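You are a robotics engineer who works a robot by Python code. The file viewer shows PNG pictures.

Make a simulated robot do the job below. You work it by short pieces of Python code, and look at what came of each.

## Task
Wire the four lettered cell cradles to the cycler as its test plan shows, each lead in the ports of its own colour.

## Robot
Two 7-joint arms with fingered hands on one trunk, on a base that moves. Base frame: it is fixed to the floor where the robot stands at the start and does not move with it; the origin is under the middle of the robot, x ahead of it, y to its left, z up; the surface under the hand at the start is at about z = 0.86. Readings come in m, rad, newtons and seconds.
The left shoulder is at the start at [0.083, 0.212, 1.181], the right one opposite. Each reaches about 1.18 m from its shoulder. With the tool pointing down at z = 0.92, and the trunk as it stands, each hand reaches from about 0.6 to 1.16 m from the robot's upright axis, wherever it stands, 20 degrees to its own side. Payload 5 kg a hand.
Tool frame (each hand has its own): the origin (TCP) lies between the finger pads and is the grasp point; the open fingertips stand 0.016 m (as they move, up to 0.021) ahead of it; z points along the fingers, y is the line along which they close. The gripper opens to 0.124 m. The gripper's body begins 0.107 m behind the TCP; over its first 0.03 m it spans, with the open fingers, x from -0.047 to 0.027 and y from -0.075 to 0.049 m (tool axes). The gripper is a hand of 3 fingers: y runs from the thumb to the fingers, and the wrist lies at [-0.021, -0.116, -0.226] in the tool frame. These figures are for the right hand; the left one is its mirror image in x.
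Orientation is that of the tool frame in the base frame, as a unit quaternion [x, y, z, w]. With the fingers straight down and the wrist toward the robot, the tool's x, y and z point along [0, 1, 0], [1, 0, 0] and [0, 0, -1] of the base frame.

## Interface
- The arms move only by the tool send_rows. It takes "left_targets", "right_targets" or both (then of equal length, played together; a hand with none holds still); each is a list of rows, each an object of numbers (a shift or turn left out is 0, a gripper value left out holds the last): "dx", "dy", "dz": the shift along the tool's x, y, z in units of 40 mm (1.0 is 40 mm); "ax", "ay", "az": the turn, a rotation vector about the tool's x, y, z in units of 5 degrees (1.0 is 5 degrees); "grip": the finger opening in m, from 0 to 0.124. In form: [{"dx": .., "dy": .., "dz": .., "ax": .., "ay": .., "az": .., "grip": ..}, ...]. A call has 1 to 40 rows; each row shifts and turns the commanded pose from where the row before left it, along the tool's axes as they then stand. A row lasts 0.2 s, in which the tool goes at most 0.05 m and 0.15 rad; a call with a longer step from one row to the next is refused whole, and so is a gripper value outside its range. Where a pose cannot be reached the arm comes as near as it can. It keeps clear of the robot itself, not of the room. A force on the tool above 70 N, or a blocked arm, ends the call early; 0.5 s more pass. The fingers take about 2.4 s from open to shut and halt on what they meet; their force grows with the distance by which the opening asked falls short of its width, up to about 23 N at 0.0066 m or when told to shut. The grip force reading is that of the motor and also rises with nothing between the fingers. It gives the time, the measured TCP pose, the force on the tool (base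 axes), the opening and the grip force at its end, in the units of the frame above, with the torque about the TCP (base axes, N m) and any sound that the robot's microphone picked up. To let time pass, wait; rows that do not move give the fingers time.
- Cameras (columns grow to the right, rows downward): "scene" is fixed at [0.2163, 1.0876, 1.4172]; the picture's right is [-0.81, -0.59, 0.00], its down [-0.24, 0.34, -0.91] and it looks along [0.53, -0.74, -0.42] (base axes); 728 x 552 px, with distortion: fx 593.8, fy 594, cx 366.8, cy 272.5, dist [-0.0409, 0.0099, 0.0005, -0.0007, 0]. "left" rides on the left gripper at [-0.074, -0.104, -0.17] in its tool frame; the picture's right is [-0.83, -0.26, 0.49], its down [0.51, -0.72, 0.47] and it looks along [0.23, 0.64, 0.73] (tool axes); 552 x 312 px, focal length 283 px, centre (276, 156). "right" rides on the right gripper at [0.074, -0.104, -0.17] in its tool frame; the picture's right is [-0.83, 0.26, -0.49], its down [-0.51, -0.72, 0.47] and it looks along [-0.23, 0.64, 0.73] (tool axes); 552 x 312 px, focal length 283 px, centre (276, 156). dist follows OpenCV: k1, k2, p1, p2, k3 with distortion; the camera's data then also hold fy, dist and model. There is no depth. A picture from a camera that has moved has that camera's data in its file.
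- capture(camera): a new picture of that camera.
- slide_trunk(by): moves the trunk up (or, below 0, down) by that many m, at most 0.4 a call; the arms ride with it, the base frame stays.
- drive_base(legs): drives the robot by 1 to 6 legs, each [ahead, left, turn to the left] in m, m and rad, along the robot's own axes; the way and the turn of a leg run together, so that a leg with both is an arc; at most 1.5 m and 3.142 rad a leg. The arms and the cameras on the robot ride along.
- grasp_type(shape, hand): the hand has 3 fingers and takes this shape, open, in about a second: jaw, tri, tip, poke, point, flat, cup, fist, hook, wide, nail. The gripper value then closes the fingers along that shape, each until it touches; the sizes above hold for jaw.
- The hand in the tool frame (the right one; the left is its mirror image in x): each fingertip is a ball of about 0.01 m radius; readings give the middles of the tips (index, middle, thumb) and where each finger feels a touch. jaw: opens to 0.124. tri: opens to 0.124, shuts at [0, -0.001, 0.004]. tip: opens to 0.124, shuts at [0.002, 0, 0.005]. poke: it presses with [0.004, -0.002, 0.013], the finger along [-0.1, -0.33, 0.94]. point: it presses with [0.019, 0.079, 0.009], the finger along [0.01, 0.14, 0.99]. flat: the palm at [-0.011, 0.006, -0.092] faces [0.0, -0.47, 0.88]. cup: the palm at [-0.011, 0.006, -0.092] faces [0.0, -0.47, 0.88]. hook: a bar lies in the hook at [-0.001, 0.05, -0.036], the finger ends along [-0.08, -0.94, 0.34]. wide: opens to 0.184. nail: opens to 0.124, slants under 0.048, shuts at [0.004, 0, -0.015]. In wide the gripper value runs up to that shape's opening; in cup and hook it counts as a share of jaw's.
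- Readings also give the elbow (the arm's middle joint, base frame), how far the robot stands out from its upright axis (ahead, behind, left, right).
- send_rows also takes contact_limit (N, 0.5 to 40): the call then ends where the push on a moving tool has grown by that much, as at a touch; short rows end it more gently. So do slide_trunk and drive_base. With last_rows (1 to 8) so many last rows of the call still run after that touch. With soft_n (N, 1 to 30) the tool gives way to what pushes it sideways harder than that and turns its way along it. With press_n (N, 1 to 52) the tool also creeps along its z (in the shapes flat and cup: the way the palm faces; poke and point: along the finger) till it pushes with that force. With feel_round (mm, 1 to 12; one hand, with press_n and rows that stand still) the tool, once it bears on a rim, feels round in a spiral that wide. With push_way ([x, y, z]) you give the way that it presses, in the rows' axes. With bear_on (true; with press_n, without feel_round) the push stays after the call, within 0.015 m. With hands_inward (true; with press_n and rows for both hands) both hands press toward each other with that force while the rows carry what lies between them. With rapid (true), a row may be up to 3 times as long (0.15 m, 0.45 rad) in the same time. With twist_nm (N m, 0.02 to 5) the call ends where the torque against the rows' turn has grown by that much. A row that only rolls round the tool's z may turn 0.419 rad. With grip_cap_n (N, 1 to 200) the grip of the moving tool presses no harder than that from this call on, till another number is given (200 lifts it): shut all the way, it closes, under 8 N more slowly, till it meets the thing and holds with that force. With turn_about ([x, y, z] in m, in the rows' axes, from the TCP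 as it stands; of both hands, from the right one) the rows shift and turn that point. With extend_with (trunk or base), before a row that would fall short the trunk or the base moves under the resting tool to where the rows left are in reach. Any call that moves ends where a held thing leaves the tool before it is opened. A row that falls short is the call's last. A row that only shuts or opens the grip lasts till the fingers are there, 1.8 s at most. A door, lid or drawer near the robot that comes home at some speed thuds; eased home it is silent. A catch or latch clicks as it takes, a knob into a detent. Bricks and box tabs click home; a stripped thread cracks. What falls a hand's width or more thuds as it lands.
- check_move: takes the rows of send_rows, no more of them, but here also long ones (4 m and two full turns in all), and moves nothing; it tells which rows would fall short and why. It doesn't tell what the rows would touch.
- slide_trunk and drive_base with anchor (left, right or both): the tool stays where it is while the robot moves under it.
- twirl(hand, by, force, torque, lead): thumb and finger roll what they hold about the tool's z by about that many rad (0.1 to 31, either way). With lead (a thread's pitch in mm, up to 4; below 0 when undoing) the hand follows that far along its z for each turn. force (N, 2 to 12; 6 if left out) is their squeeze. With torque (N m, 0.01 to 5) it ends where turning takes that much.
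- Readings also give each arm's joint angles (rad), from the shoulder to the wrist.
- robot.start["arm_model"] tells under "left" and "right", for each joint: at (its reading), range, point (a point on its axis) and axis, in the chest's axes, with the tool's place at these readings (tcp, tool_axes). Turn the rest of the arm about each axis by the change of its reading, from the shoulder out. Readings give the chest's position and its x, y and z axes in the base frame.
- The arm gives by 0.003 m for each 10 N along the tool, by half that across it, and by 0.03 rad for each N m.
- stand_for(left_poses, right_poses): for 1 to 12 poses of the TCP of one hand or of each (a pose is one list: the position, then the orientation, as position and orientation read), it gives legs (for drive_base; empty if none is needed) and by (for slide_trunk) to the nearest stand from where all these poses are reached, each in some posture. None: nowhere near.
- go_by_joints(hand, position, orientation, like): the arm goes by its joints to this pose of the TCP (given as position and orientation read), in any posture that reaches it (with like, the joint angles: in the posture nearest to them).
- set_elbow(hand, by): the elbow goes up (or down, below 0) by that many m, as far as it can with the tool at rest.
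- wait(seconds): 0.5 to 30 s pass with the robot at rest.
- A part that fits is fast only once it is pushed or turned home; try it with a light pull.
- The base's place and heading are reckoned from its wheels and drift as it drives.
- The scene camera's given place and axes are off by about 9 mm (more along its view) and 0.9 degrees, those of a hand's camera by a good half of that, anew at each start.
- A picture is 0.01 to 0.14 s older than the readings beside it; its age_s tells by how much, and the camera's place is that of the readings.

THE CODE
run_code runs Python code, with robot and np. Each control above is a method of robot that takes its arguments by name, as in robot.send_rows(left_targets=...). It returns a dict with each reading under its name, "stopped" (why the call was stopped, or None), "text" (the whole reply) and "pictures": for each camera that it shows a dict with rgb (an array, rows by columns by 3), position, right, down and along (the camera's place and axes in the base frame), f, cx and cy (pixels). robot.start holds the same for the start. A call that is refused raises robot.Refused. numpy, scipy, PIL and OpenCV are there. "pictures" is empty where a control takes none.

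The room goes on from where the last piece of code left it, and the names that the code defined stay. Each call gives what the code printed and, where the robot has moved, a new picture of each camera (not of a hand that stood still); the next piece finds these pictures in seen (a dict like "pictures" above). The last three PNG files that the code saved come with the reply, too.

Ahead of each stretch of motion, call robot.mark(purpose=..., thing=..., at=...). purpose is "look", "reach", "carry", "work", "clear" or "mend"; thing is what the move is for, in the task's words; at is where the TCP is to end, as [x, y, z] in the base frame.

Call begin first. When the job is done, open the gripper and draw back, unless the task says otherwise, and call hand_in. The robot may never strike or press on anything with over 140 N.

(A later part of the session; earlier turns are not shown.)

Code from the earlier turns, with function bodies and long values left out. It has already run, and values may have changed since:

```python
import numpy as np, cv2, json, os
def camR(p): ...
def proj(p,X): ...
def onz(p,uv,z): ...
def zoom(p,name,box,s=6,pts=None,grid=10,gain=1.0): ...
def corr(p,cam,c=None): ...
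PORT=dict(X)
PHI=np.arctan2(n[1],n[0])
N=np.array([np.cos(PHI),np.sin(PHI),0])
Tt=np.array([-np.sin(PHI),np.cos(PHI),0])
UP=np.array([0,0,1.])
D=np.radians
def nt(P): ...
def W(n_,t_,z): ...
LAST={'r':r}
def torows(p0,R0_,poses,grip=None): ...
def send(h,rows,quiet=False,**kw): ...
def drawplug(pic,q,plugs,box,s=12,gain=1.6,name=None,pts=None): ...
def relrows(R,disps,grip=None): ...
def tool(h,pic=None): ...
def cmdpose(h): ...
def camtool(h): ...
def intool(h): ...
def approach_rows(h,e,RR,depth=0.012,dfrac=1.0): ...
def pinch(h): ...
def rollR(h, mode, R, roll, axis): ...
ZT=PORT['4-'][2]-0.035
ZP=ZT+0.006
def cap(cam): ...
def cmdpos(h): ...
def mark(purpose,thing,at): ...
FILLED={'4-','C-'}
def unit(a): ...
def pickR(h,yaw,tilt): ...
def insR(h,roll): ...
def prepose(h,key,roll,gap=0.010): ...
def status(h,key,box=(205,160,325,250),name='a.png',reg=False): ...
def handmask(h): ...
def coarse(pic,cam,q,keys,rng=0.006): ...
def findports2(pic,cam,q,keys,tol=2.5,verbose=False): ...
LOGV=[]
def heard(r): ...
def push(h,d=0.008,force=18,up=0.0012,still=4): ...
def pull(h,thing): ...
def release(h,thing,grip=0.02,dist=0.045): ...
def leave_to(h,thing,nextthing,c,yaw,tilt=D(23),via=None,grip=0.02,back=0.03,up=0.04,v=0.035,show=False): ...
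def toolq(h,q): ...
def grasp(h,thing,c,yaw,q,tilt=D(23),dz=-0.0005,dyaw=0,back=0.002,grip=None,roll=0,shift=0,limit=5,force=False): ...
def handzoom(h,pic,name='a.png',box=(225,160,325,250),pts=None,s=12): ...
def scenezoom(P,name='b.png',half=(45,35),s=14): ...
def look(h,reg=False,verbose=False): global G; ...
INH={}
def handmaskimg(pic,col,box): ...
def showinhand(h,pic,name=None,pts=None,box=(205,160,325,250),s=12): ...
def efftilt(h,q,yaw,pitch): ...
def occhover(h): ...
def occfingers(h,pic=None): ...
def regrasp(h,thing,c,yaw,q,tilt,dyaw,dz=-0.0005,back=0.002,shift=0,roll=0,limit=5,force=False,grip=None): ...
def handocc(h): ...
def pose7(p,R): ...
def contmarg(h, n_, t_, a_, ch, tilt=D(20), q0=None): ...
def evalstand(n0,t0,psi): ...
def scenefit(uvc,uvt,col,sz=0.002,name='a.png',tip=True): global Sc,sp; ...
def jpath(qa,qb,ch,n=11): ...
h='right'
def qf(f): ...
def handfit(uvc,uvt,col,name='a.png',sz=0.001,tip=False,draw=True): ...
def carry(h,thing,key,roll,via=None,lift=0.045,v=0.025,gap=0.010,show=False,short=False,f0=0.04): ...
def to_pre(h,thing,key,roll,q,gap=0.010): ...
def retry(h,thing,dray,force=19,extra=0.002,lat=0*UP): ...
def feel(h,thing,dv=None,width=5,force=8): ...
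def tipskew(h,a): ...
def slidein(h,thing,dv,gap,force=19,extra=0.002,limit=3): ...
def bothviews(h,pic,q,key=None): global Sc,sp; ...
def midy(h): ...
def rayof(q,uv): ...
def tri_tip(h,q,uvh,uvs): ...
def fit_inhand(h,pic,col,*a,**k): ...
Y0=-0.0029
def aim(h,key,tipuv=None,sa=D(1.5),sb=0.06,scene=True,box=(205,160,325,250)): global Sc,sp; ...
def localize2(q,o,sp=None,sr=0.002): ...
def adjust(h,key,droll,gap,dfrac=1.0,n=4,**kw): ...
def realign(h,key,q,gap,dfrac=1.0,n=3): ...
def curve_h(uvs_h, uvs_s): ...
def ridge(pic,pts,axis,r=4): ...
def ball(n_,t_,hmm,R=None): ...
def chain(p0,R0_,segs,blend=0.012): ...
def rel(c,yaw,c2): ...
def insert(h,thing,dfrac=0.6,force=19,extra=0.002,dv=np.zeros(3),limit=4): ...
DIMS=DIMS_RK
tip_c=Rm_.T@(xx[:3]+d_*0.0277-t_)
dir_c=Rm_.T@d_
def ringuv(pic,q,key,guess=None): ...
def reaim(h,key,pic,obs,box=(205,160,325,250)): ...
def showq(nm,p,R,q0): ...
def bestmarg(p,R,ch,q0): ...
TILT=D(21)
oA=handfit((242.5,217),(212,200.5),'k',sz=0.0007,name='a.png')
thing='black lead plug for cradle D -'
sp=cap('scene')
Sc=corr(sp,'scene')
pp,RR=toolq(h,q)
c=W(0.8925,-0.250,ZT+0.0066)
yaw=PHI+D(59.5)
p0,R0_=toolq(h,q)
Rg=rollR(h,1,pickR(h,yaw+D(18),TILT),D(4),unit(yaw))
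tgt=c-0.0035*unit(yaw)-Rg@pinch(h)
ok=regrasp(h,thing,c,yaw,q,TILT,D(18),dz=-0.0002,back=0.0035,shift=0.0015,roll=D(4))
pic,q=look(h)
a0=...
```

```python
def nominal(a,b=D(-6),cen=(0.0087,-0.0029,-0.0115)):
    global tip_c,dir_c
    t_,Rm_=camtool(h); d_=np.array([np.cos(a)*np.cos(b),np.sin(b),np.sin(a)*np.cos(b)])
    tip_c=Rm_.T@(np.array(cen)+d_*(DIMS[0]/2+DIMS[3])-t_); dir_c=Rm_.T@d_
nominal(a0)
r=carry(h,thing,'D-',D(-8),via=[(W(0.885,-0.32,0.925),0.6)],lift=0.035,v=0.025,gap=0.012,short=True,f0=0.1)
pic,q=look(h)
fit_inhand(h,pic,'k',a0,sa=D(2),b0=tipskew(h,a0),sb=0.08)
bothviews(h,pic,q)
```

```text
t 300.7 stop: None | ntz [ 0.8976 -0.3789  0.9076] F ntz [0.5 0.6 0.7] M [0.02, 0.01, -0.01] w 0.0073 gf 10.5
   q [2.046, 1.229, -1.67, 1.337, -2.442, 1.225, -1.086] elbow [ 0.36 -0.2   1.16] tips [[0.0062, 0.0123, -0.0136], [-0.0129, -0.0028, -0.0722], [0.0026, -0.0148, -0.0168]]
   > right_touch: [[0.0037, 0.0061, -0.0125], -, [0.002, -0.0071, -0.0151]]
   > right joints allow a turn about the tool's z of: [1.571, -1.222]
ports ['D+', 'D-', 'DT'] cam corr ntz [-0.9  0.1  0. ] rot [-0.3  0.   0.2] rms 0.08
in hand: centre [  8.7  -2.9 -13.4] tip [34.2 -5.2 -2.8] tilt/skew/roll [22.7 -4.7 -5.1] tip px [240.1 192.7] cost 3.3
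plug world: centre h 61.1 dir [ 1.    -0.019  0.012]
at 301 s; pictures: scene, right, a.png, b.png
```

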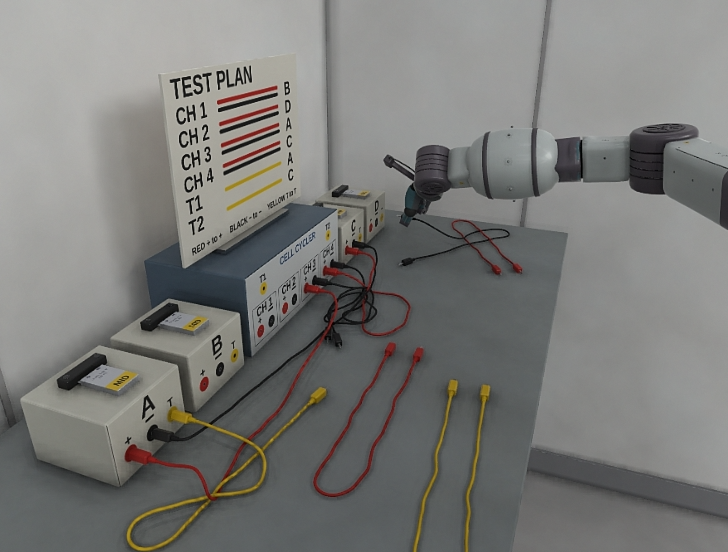

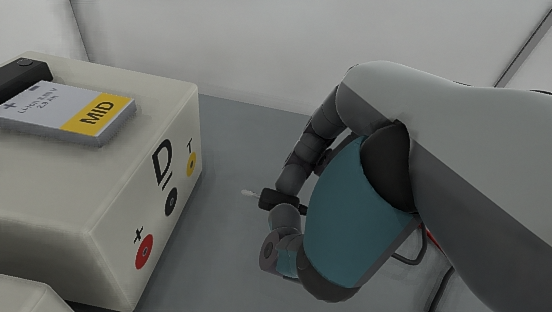

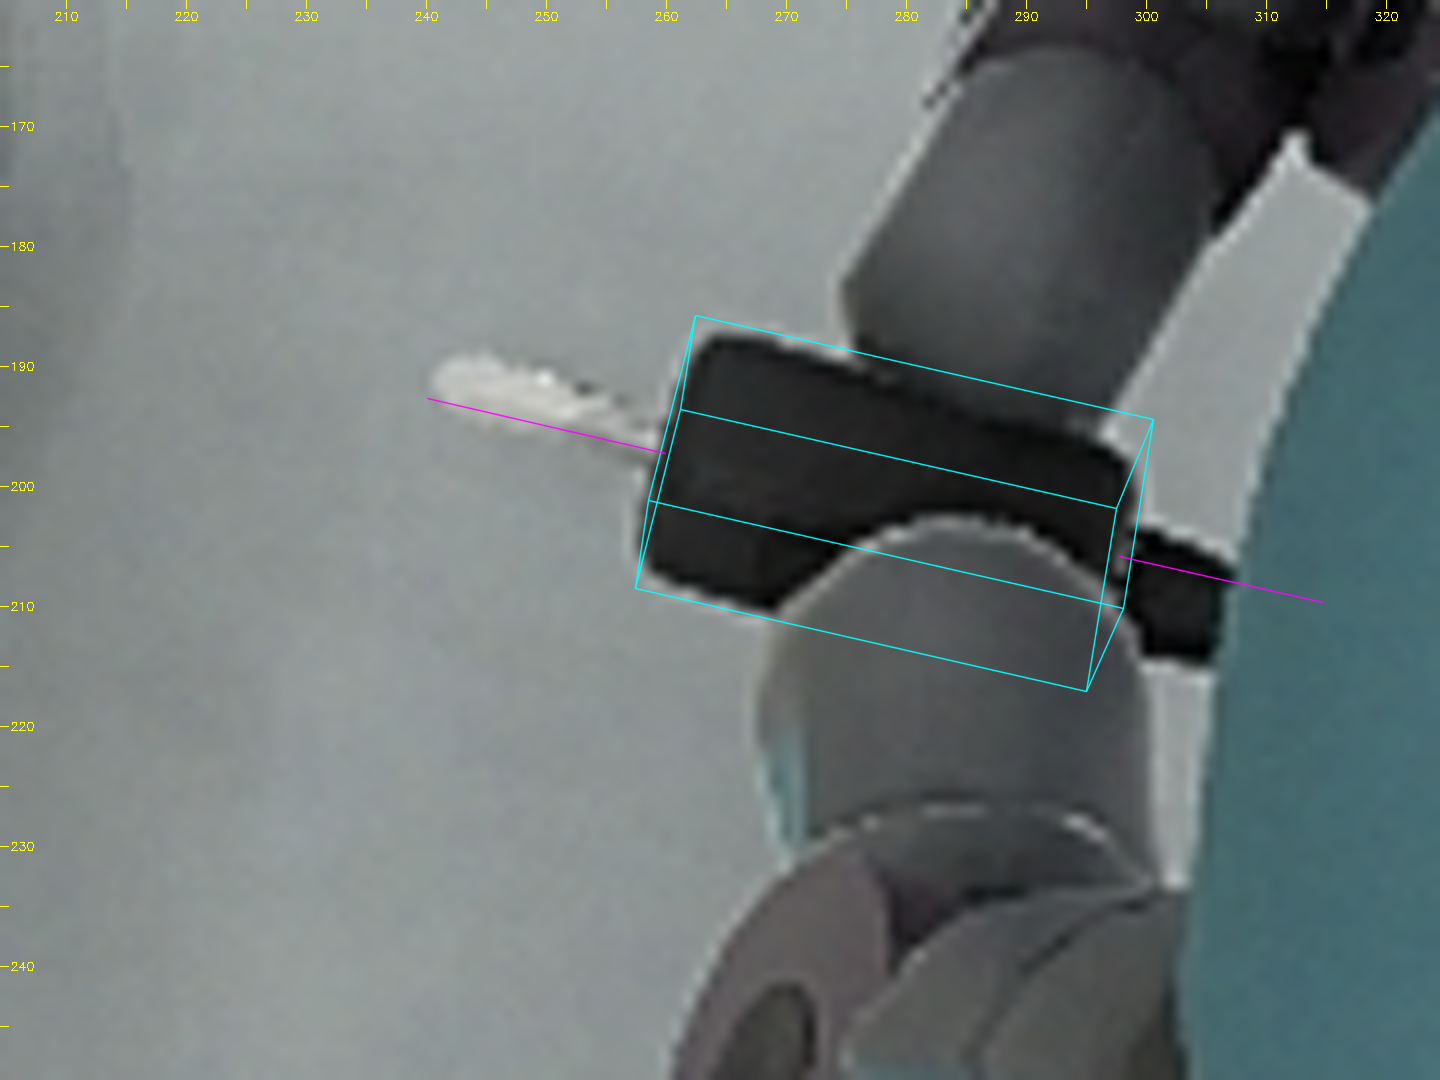

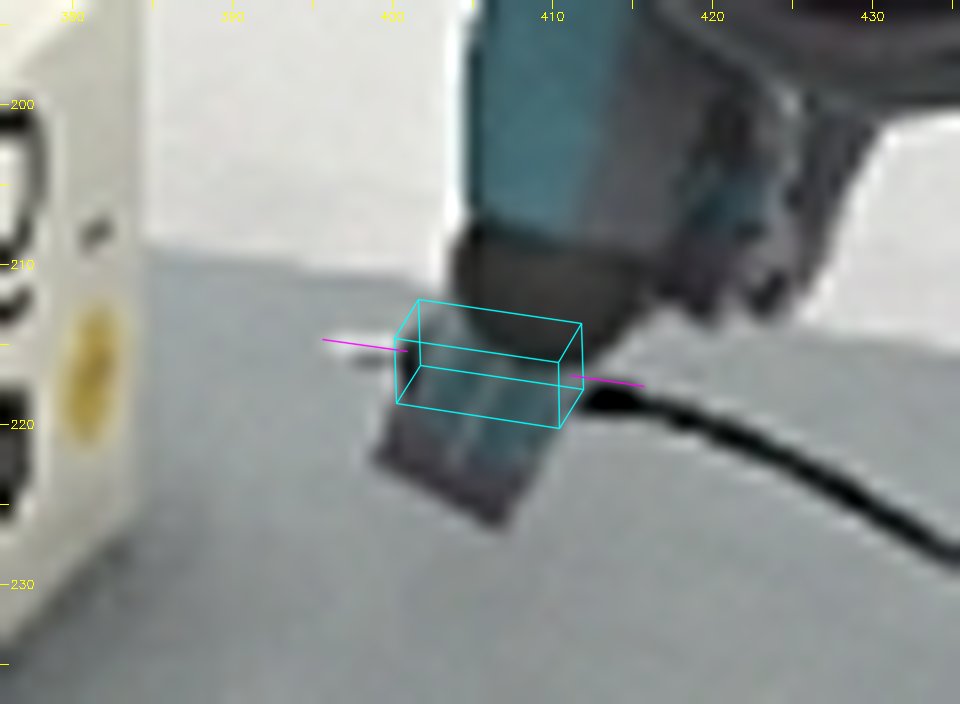

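```python
fit_inhand(h,pic,'k',a0,sa=D(2),b0=D(-2),sb=0.08,tipuv=np.array([240.3,190.8]),start=np.array([0.009,Y0,-0.012,a0/50,D(-1)/50,0]))
showinhand(h,pic,'a.png')
def scenecheck(h,q,name='b.png',n=4,s=28,gain=1.5,key=None):
    global sp,Sc
    acc=np.mean([cap('scene')['rgb'].astype(float) for i in range(n)],0); sp=cap('scene'); Sc=corr(sp,'scene'); sp=dict(sp); sp['rgb']=acc.astype(np.uint8)
    pp,RR=toolq(h,q); I=INH[h]; cc=pp+RR@I['x'][:3]; u,v=proj(Sc,cc)[0]
    drawplug(sp,Sc,[(cc,RR@I['R'])],(u-26,v-15,u+22,v+15),s,gain=gain,name=name,pts=None if key is None else proj(Sc,PORT[key][None]))
    d=proj(Sc,np.array([cc,cc+0.001*UP,cc+0.001*Tt])); print('px per mm: up',(d[1]-d[0]).round(2),'left',(d[2]-d[0]).round(2))
scenecheck(h,q)
```

```text
in hand: centre [  8.6  -2.9 -12.8] tip [34.3 -3.6 -2.6] tilt/skew/roll [21.6 -1.5 -3.2] tip px [240.5 191. ] cost 3.7
px per mm: up [ 0.01 -0.38] left [-0.12  0.12]
at 301 s; pictures: a.png, b.png
```

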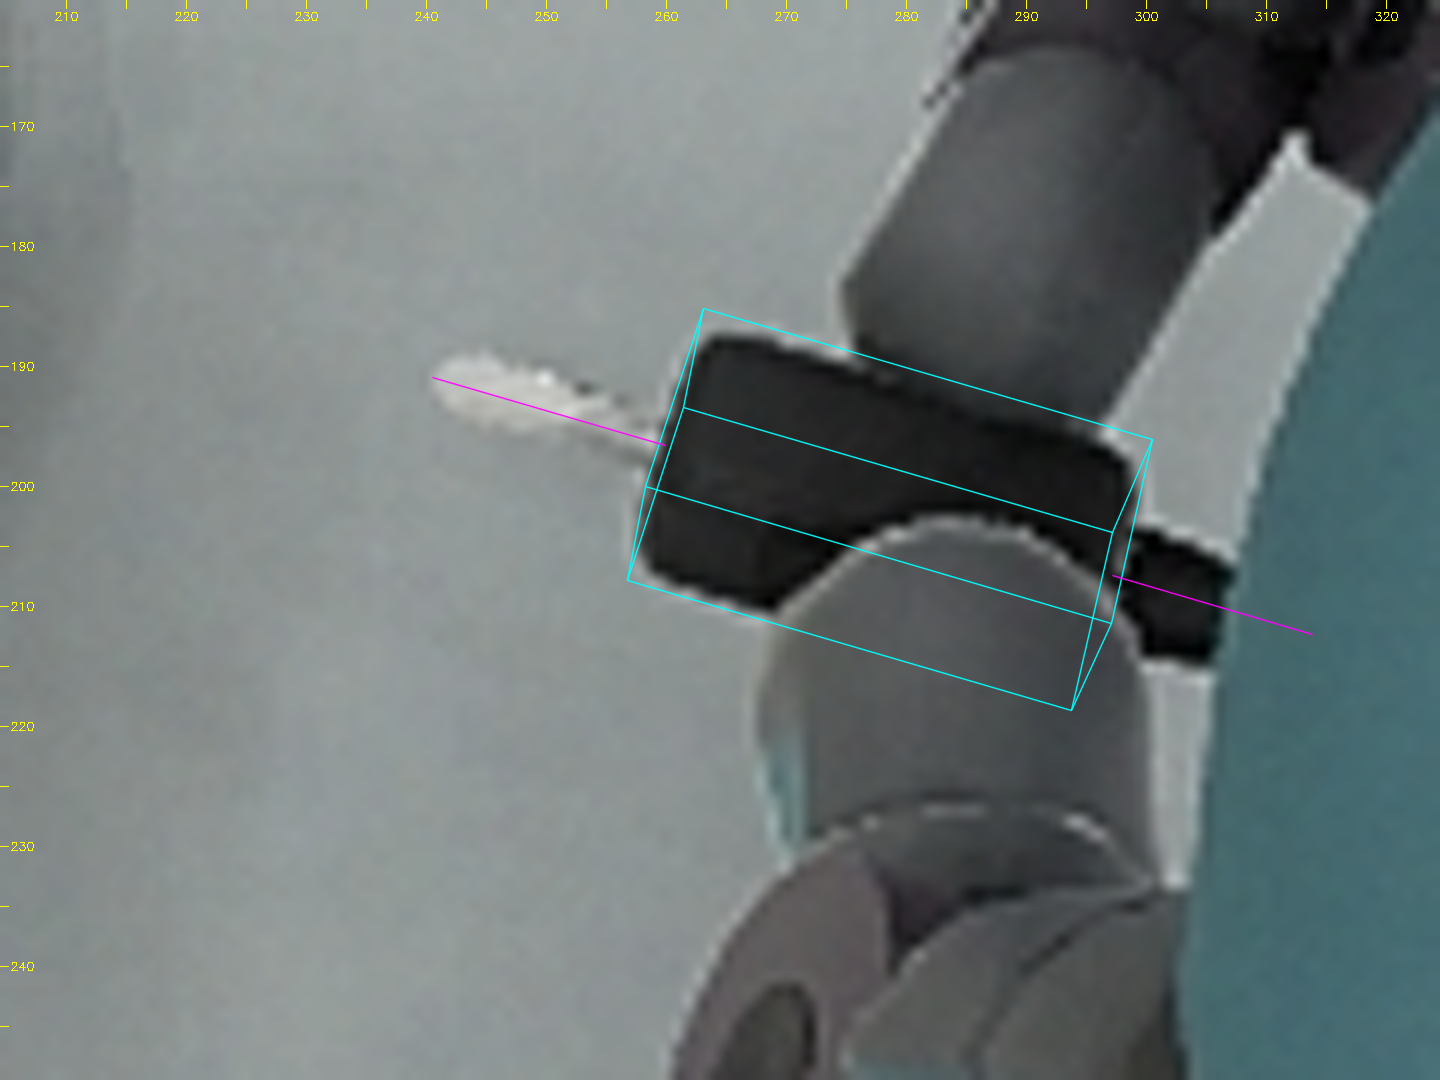

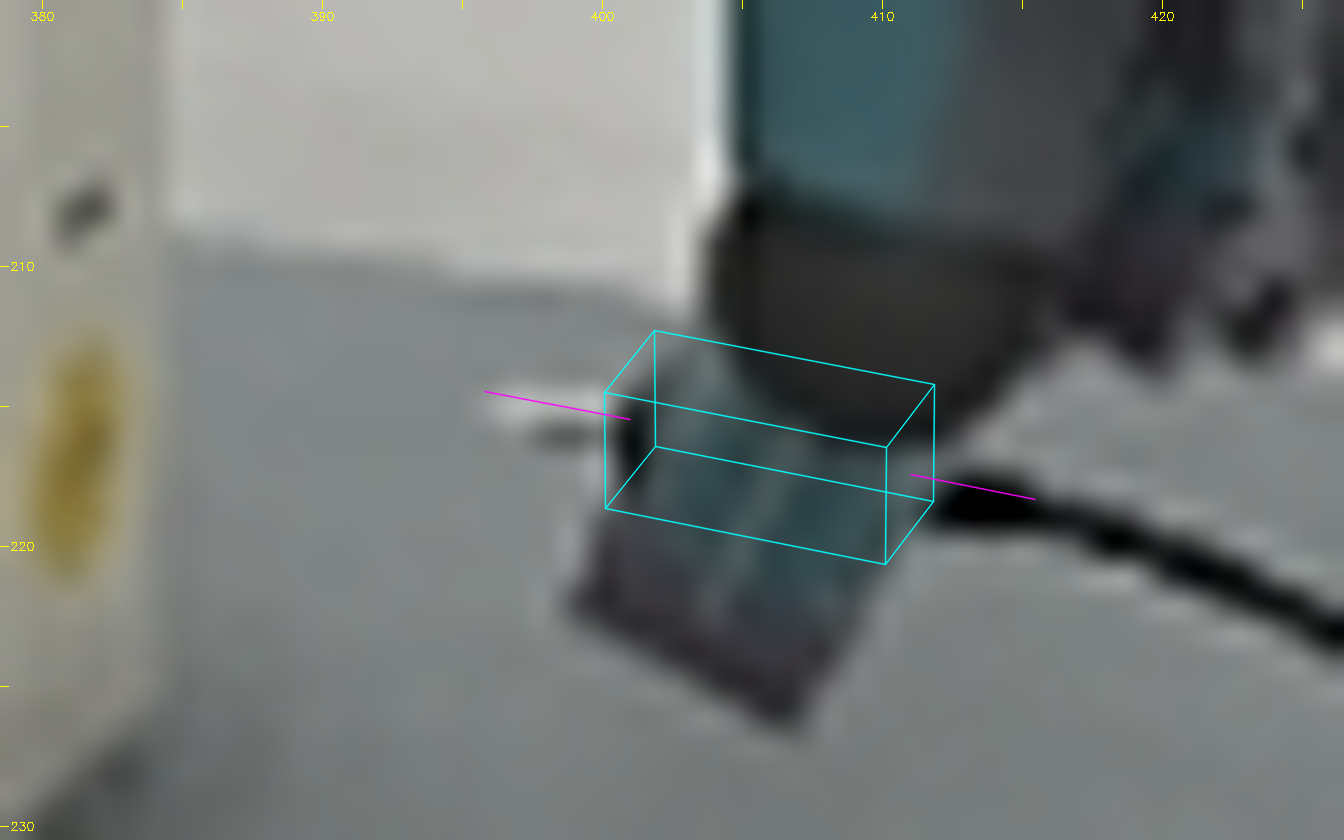

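```python
Y0=-0.0024
fit_inhand(h,pic,'k',a0,sa=D(1.5),b0=D(-2),sb=0.08,tipuv=np.array([240.3,190.8]),start=INH[h]['x'])
r=to_pre(h,thing,'D-',D(-8),q,gap=0.009)
pic,q,e=aim(h,'D-',tipuv=(240.3,190.8),scene=False)
scenecheck(h,q,key='D-')
```

```text
in hand: centre [  8.4  -2.5 -12. ] tip [34.1 -3.1 -1.7] tilt/skew/roll [21.9 -1.4 -2.6] tip px [240.6 191. ] cost 4.0
t 302.2 stop: None | ntz [ 0.9395 -0.3793  0.8818] F ntz [-0.6  1.  -1.1] M [0.0, 0.06, 0.02] w 0.0075 gf 9.8
   q [2.047, 1.129, -1.719, 1.185, -2.407, 1.127, -1.168] elbow [ 0.4  -0.19  1.15] tips [[0.0062, 0.0123, -0.0136], [-0.0129, -0.0028, -0.0722], [0.0026, -0.0148, -0.0168]]
   > right_touch: [[0.0045, 0.0064, -0.012], -, [0.0022, -0.0073, -0.0153]]
   > right joints allow a turn about the tool's z of: [1.222, -1.047]
ports ['D+', 'D-', 'DT'] cam corr ntz [-0.8  0.4  0.1] rot [-0.6 -0.  -0.2] rms 0.12
in hand: centre [  8.3  -2.5 -11.9] tip [34.1 -3.3 -1.9] tilt/skew/roll [21.2 -1.7 -3.3] tip px [240.6 191. ] cost 4.0
port-tip mm [ 9.1  0.5 -0.1] dir [1.    0.005 0.009] finger skew -9.5
px per mm: up [ 0.01 -0.37] left [-0.12  0.12]
at 302 s; pictures: scene, right, a.png, b.png
```

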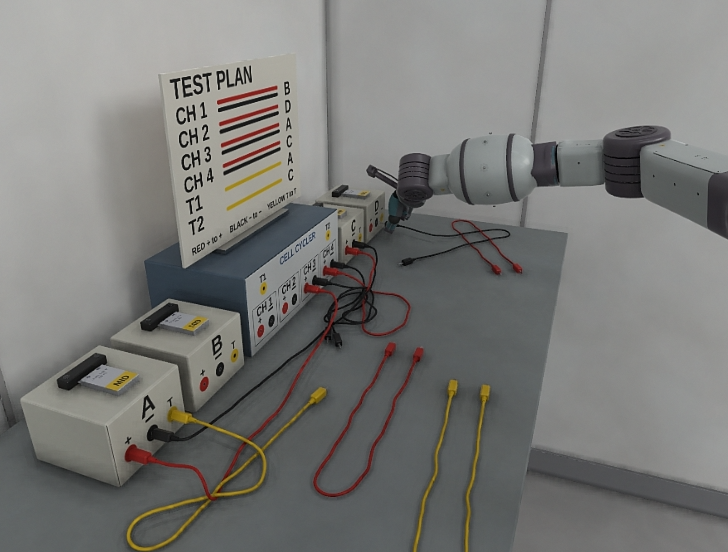

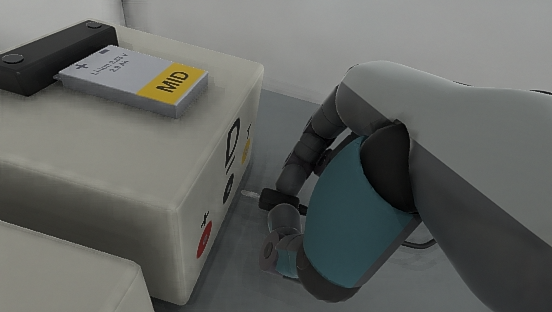

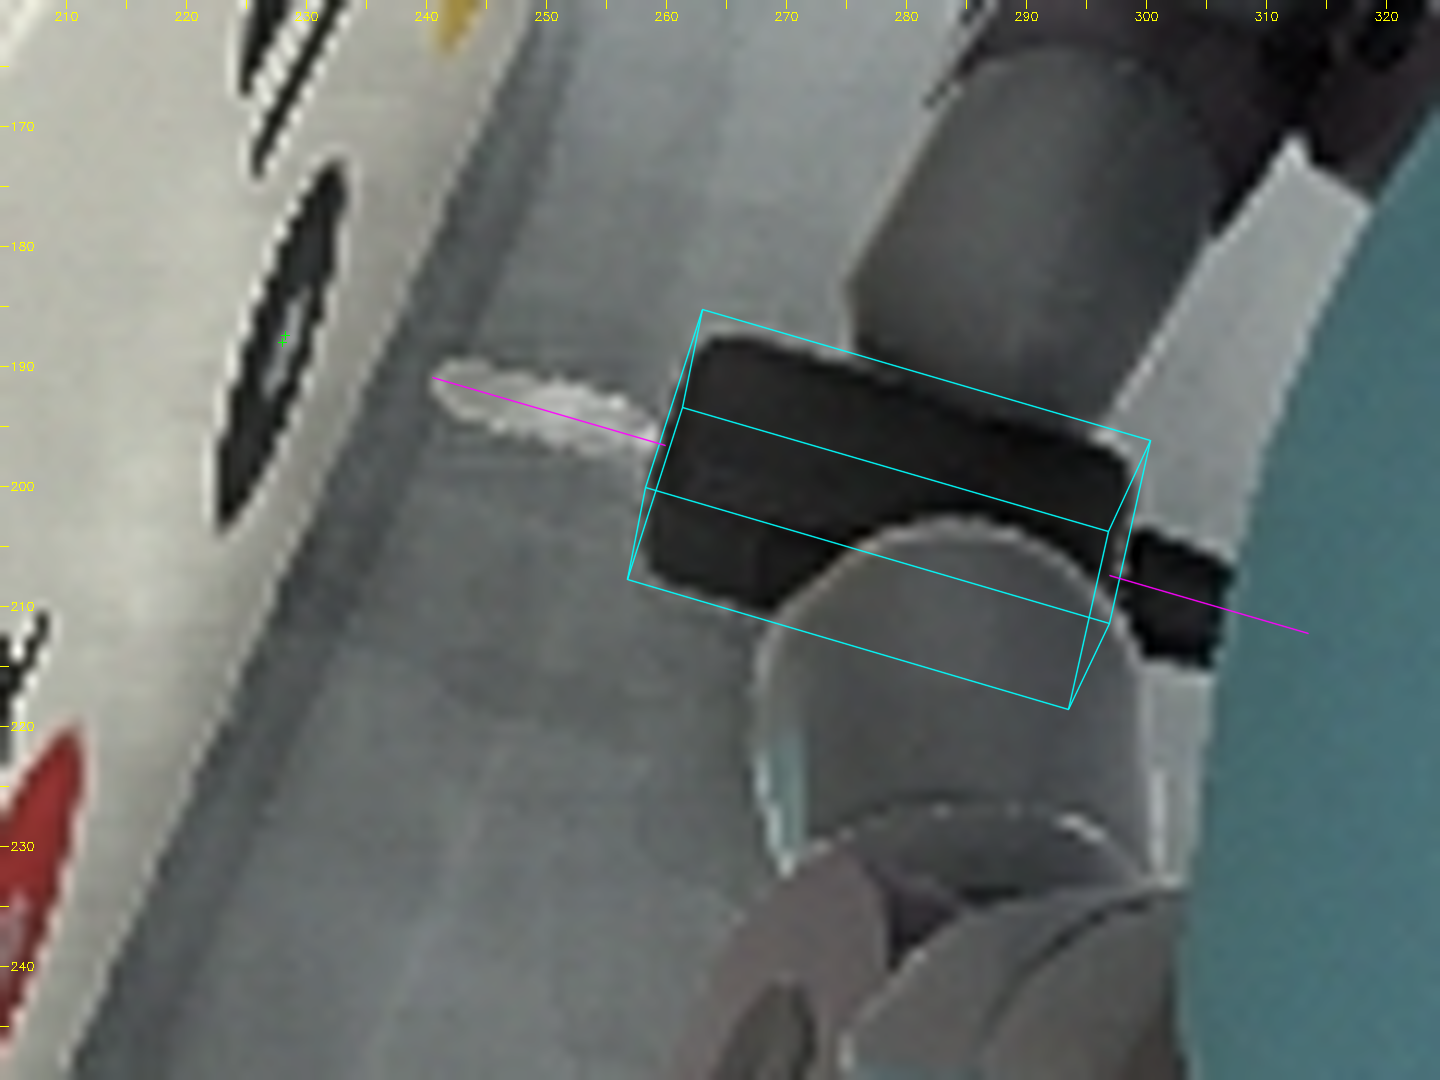

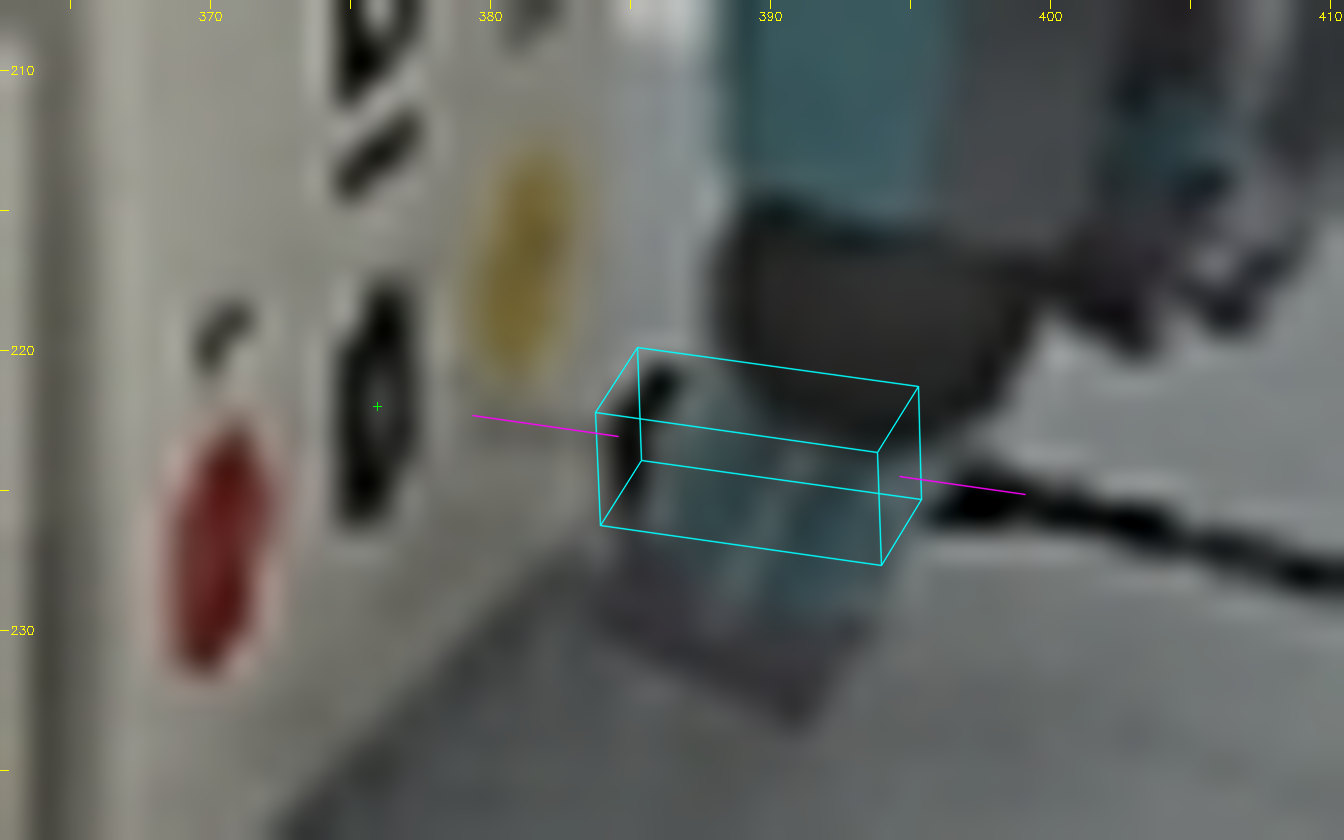

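```python
def insert(h,thing,dfrac=0.6,force=19,extra=0.002,dv=np.zeros(3),limit=4,up=-0.0006):
    key,e,(pp,RR)=LAST['aim']; tip_t,_=intool(h); L=DIMS[3]; e=e+dv
    rows,R1=approach_rows(h,e,RR,0.009 if L>0.012 else 0.007,dfrac)
    ca=cmdpos(h); pa,Ra=tool(h); t0=pa+Ra@tip_t
    mark('work',thing,pp+e+L*N)
    r=send(h,rows+[{}],contact_limit=limit,quiet=True)
    pic,q2=look(h); vis=len(LOGV[-1][2])>0
    pb,Rb=tool(h); off=nt(pb+Rb@tip_t-t0-e)*1000; offc=nt(cmdpos(h)-ca+(R1-RR)@tip_t-e)*1000; offv=nt(q2['position']+camR(q2)@tip_c-PORT[key])*1000
    print('slide in:',r['stopped'] and 'stopped','tip past port mm: reading',off.round(1),'cmd',offc.round(1),'seen',offv.round(1) if vis else None,'F',nt(r[h+'_force']).round(1),heard(r))
    dep=offv[0] if vis else (off[0]+offc[0])/2
    handzoom(h,pic,'b.png',box=(205,160,325,250),s=8)
    if dep<3:
        print('not in'); return False
    r=push(h,d=max(L-0.0007-dep/1000,0.002)+extra,force=force,up=up,still=3)
    if not heard(r): return False
    r=pull(h,thing); FILLED.add(key); return True
ok=insert(h,thing,dv=0.0003*Tt+0.0004*UP); print(ok)
pic,q,tw=status(h,'D-')
```

```text
ports ['D+'] cam corr ntz [ 0.6 -1.   0. ] rot [-0.2 -0.1  0. ] rms 0.02
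slide in: stopped tip past port mm: reading [4.6 2.1 0.6] cmd [ 6.  -0.3 -0.3] seen [5.9 1.2 0.9] F [ 0.5 -1.   0.7] []
push: F [-12.    1.7  -0.1] last [-14.3   1.4   0.5] moved mm [13.6 -2.7 -1.1] w 0.0076 gf 23.4 None [] touch [[0.0034, 0.0049, -0.0113], None, [0.0008, -0.0079, -0.0115]]
False
ports [] cam corr ntz [0. 0. 0.] rot [0. 0. 0.] rms None
tip-port mm [18.9 -0.6 -0.3] dir [ 1.     0.001 -0.001]
at 306 s; pictures: scene, right, b.png, a.png
```

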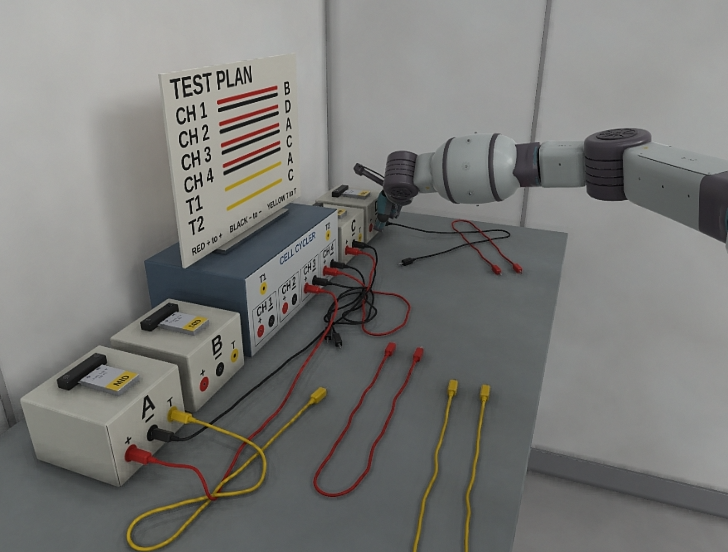

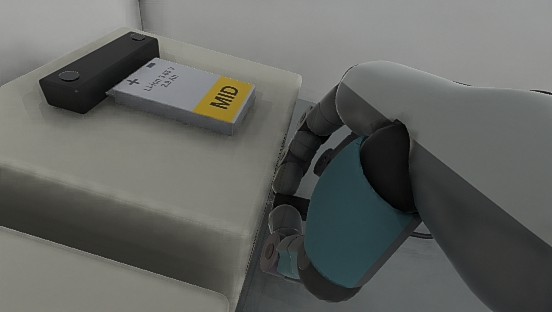

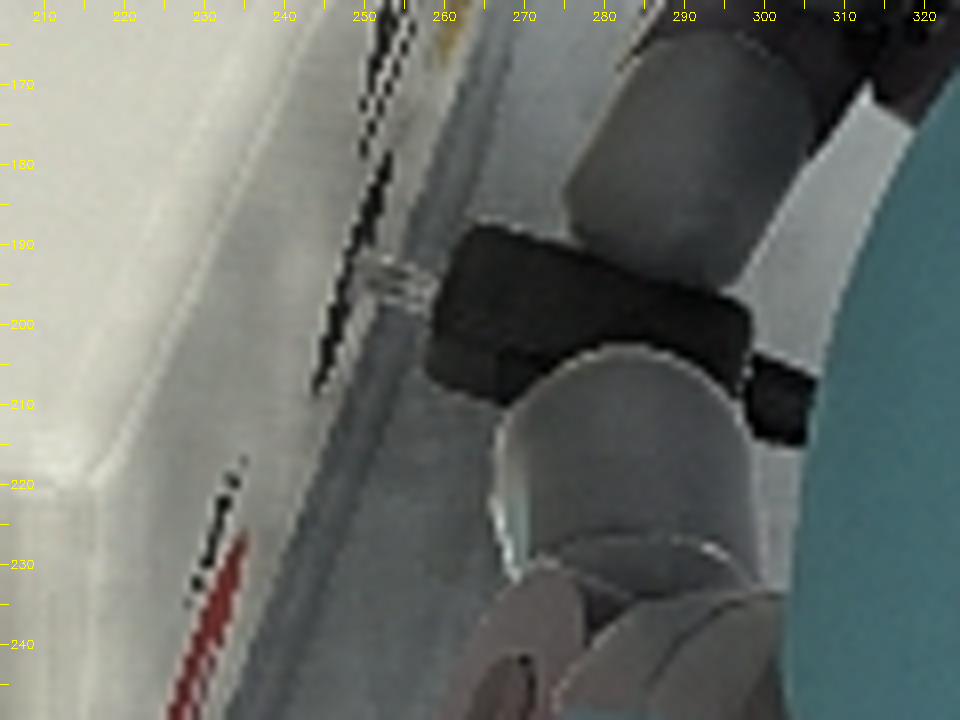

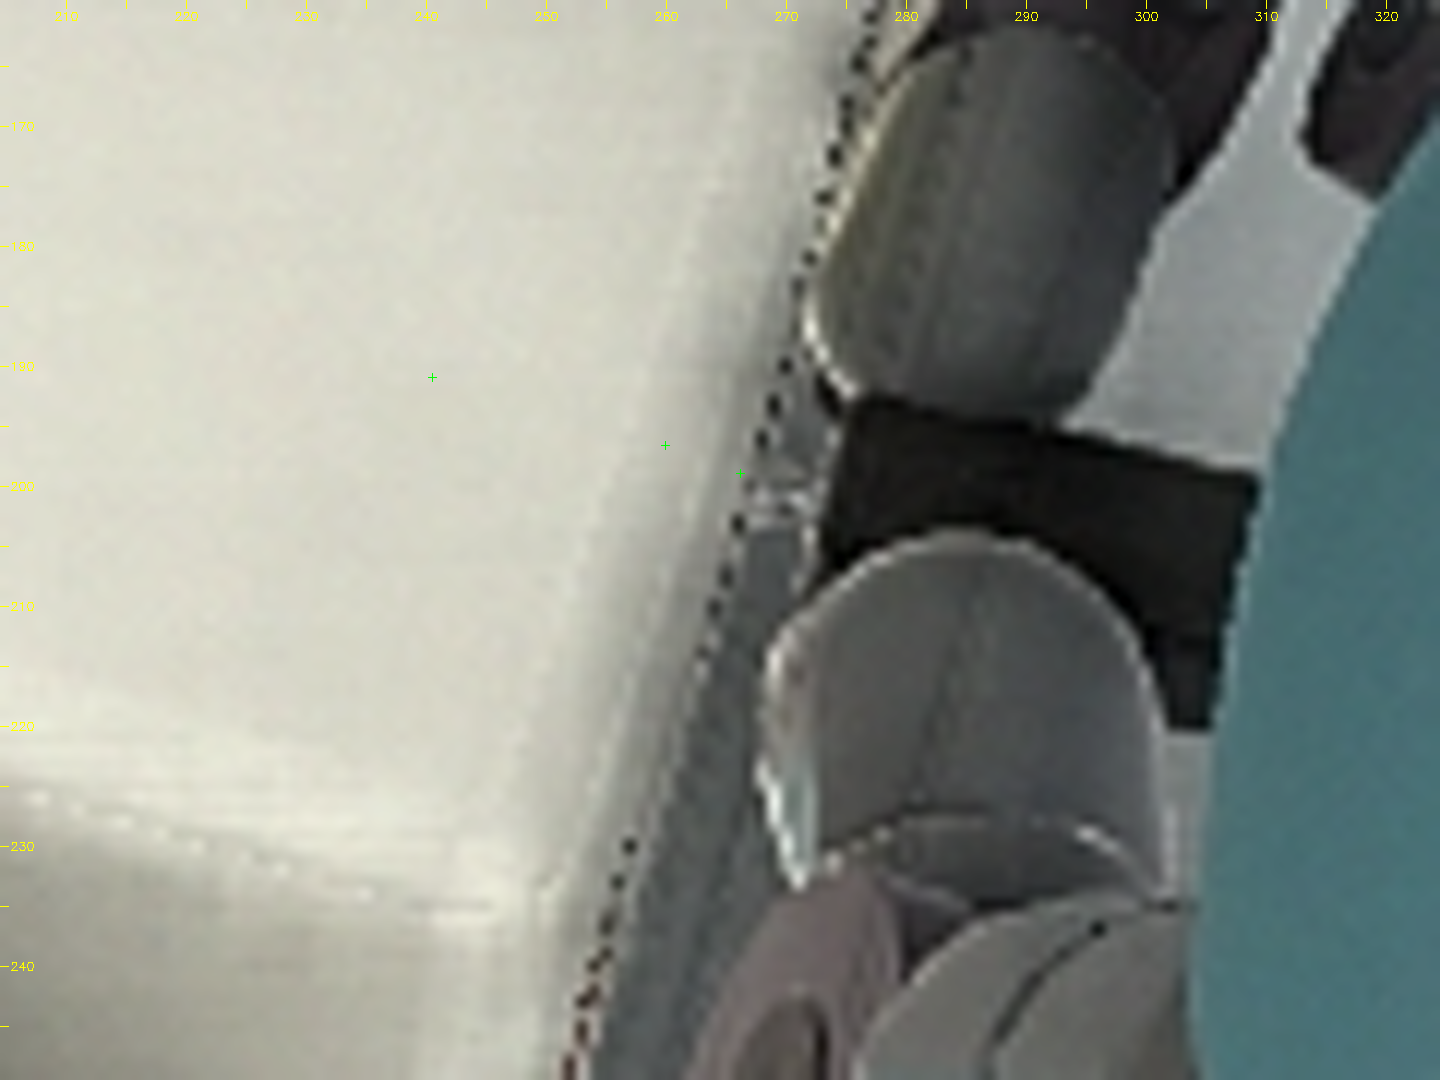

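```python
SH=np.array([0.00335,-0.0022,-0.0149])
def shoulder_open(h,key,thing,q,gap=0.0043,behind=0.0042):
    pp,RR=toolq(h,q); pm,Rm_=tool(h); pc=cmdpose(h)[0]; f=nt(LAST['r'][h+'_force'])[0]
    load=(pc-pm) if f<-3 else np.zeros(3)
    tgt=PORT[key]-(gap+0.027+behind)*N-0.0008*UP-RR@SH
    un=-((load@N)+0.001)*N if f<-3 else -0.0005*N
    dv=tgt-(pp+load+un)
    print('unload',(nt(un)*1000).round(1),'then',(nt(dv)*1000).round(1))
    mark('work',thing+', regrip behind its shoulders',tgt)
    rows=relrows(RR,[un/2,un/2,0*N])+[{'grip':0.018}]+relrows(RR,[dv/4]*4+[0*N])
    r=send(h,rows,grip_cap_n=200,quiet=True)
    pic,q=look(h); pp,RR=toolq(h,q); e=tgt-pp
    print('left to go mm',(nt(e)*1000).round(1))
    zoom(pic,'b.png',(205,150,325,250),9,gain=1.7,grid=5,pts=proj(q,np.array([PORT[key],PORT[key]-gap*N,PORT[key]-(gap+0.027)*N])))
    return pic,q,e
def shoulder_push(h,key,thing,e=np.zeros(3),gap=0.0043,force=24):
    pp,RR=tool(h); mark('work',thing,pp+(gap+0.001)*N)
    rows=(relrows(RR,[e]) if np.linalg.norm(e)>0.0012 else [])+[{'grip':0.0},{}]
    r=send(h,rows,grip_cap_n=200,quiet=True); print('closed w',r[h+'_grip_width'],'F',nt(r[h+'_force']).round(1),heard(r))
    if not heard(r): r=push(h,d=gap+0.002,force=force,up=-0.0008,still=3)
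    if not heard(r): return False
    pp,RR=tool(h); f=-nt(r[h+'_force'])[0]; d=-(0.0002*max(f,0)+0.004)*N
    mark('work',thing+', light pull',pp+d)
    r=send(h,relrows(RR,[d/2,d/2]+[0*UP]*3),press_n=4,push_way=[float(v) for v in RR.T@-N],quiet=True)
    print('pull: F',nt(r[h+'_mean force']).round(1),'last',nt(r[h+'_force']).round(1),'moved mm',(nt(tool(h)[0]-pp)*1000).round(1),'w',r[h+'_grip_width'],heard(r))
    FILLED.add(key); return True
pic,q,e=shoulder_open(h,'D-',thing,q)
```

```text
unload [-7.7 -0.  -0. ] then [-20.   -0.3  -2.1]
ports ['D+'] cam corr ntz [ 1.3  0.4 -0. ] rot [ 0.1 -0.1  0.1] rms 0.02
left to go mm [-0.5 -1.4  0.4]
at 309 s; pictures: scene, right, b.png
```

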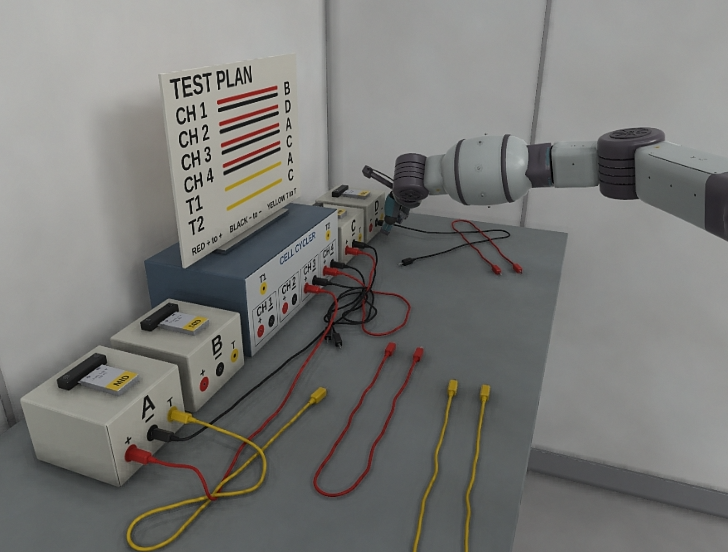

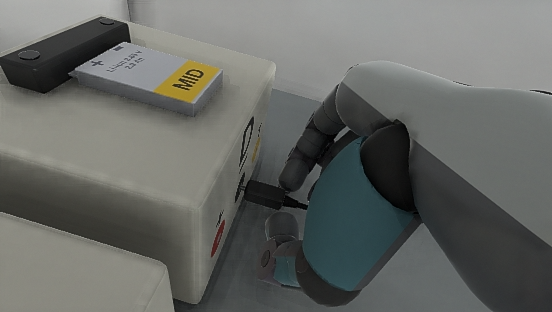

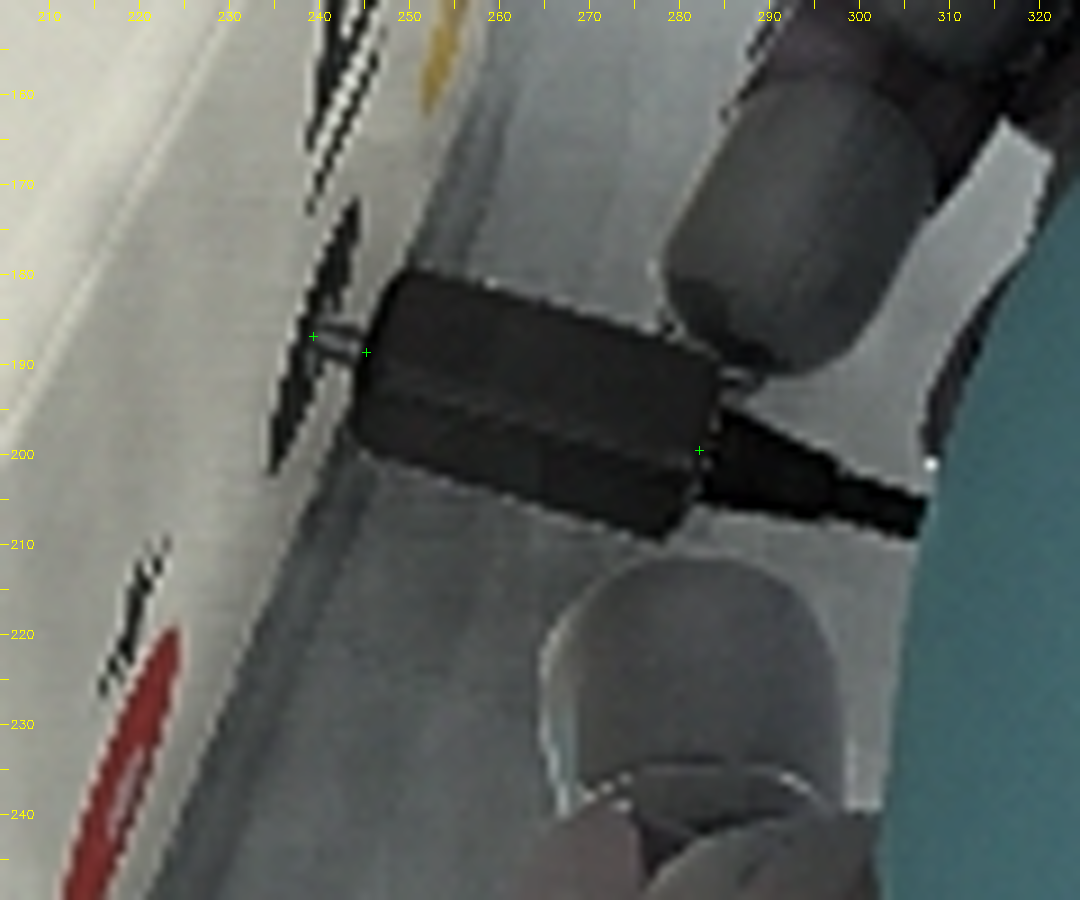

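```python
ok=shoulder_push(h,'D-',thing,e); print(ok)
pic,q=look(h)
zoom(pic,'b.png',(205,150,325,250),9,gain=1.7,grid=5,pts=proj(q,np.array([PORT['D-'],PORT['D-']-0.027*N])))
sp=cap('scene'); Sc=corr(sp,'scene')
oB=scenefit((407.5,261),(399.5,264),'k',name='a.png')
```

```text
closed w 0.0053 F [-4.4 -6.4 -0.1] []
push: F [-18.6   2.1   0.8] last [-20.3   3.    0.7] moved mm [10.4  0.8 -0.6] w 0.0037 gf 22.7 None ['heard: snap'] touch [[0.0069, 0.0036, -0.008], None, [0.0009, -0.0065, -0.0121]]
pull: F [ 7.8 -3.5  1.1] last [ 7.2 -3.1  1.5] moved mm [-6.2  3.2 -1. ] w 0.0021 []
True
ports ['D+'] cam corr ntz [ 0.4  0.7 -0. ] rot [ 0.1 -0.   0. ] rms 0.02
plug ntz [ 0.8494 -0.2224  0.8679] h mm 6.6 yaw/pitch/roll [63.5  2.3  1.3] tip h 7.7 cost 2.8
at 313 s; pictures: scene, right, b.png, a.png
```

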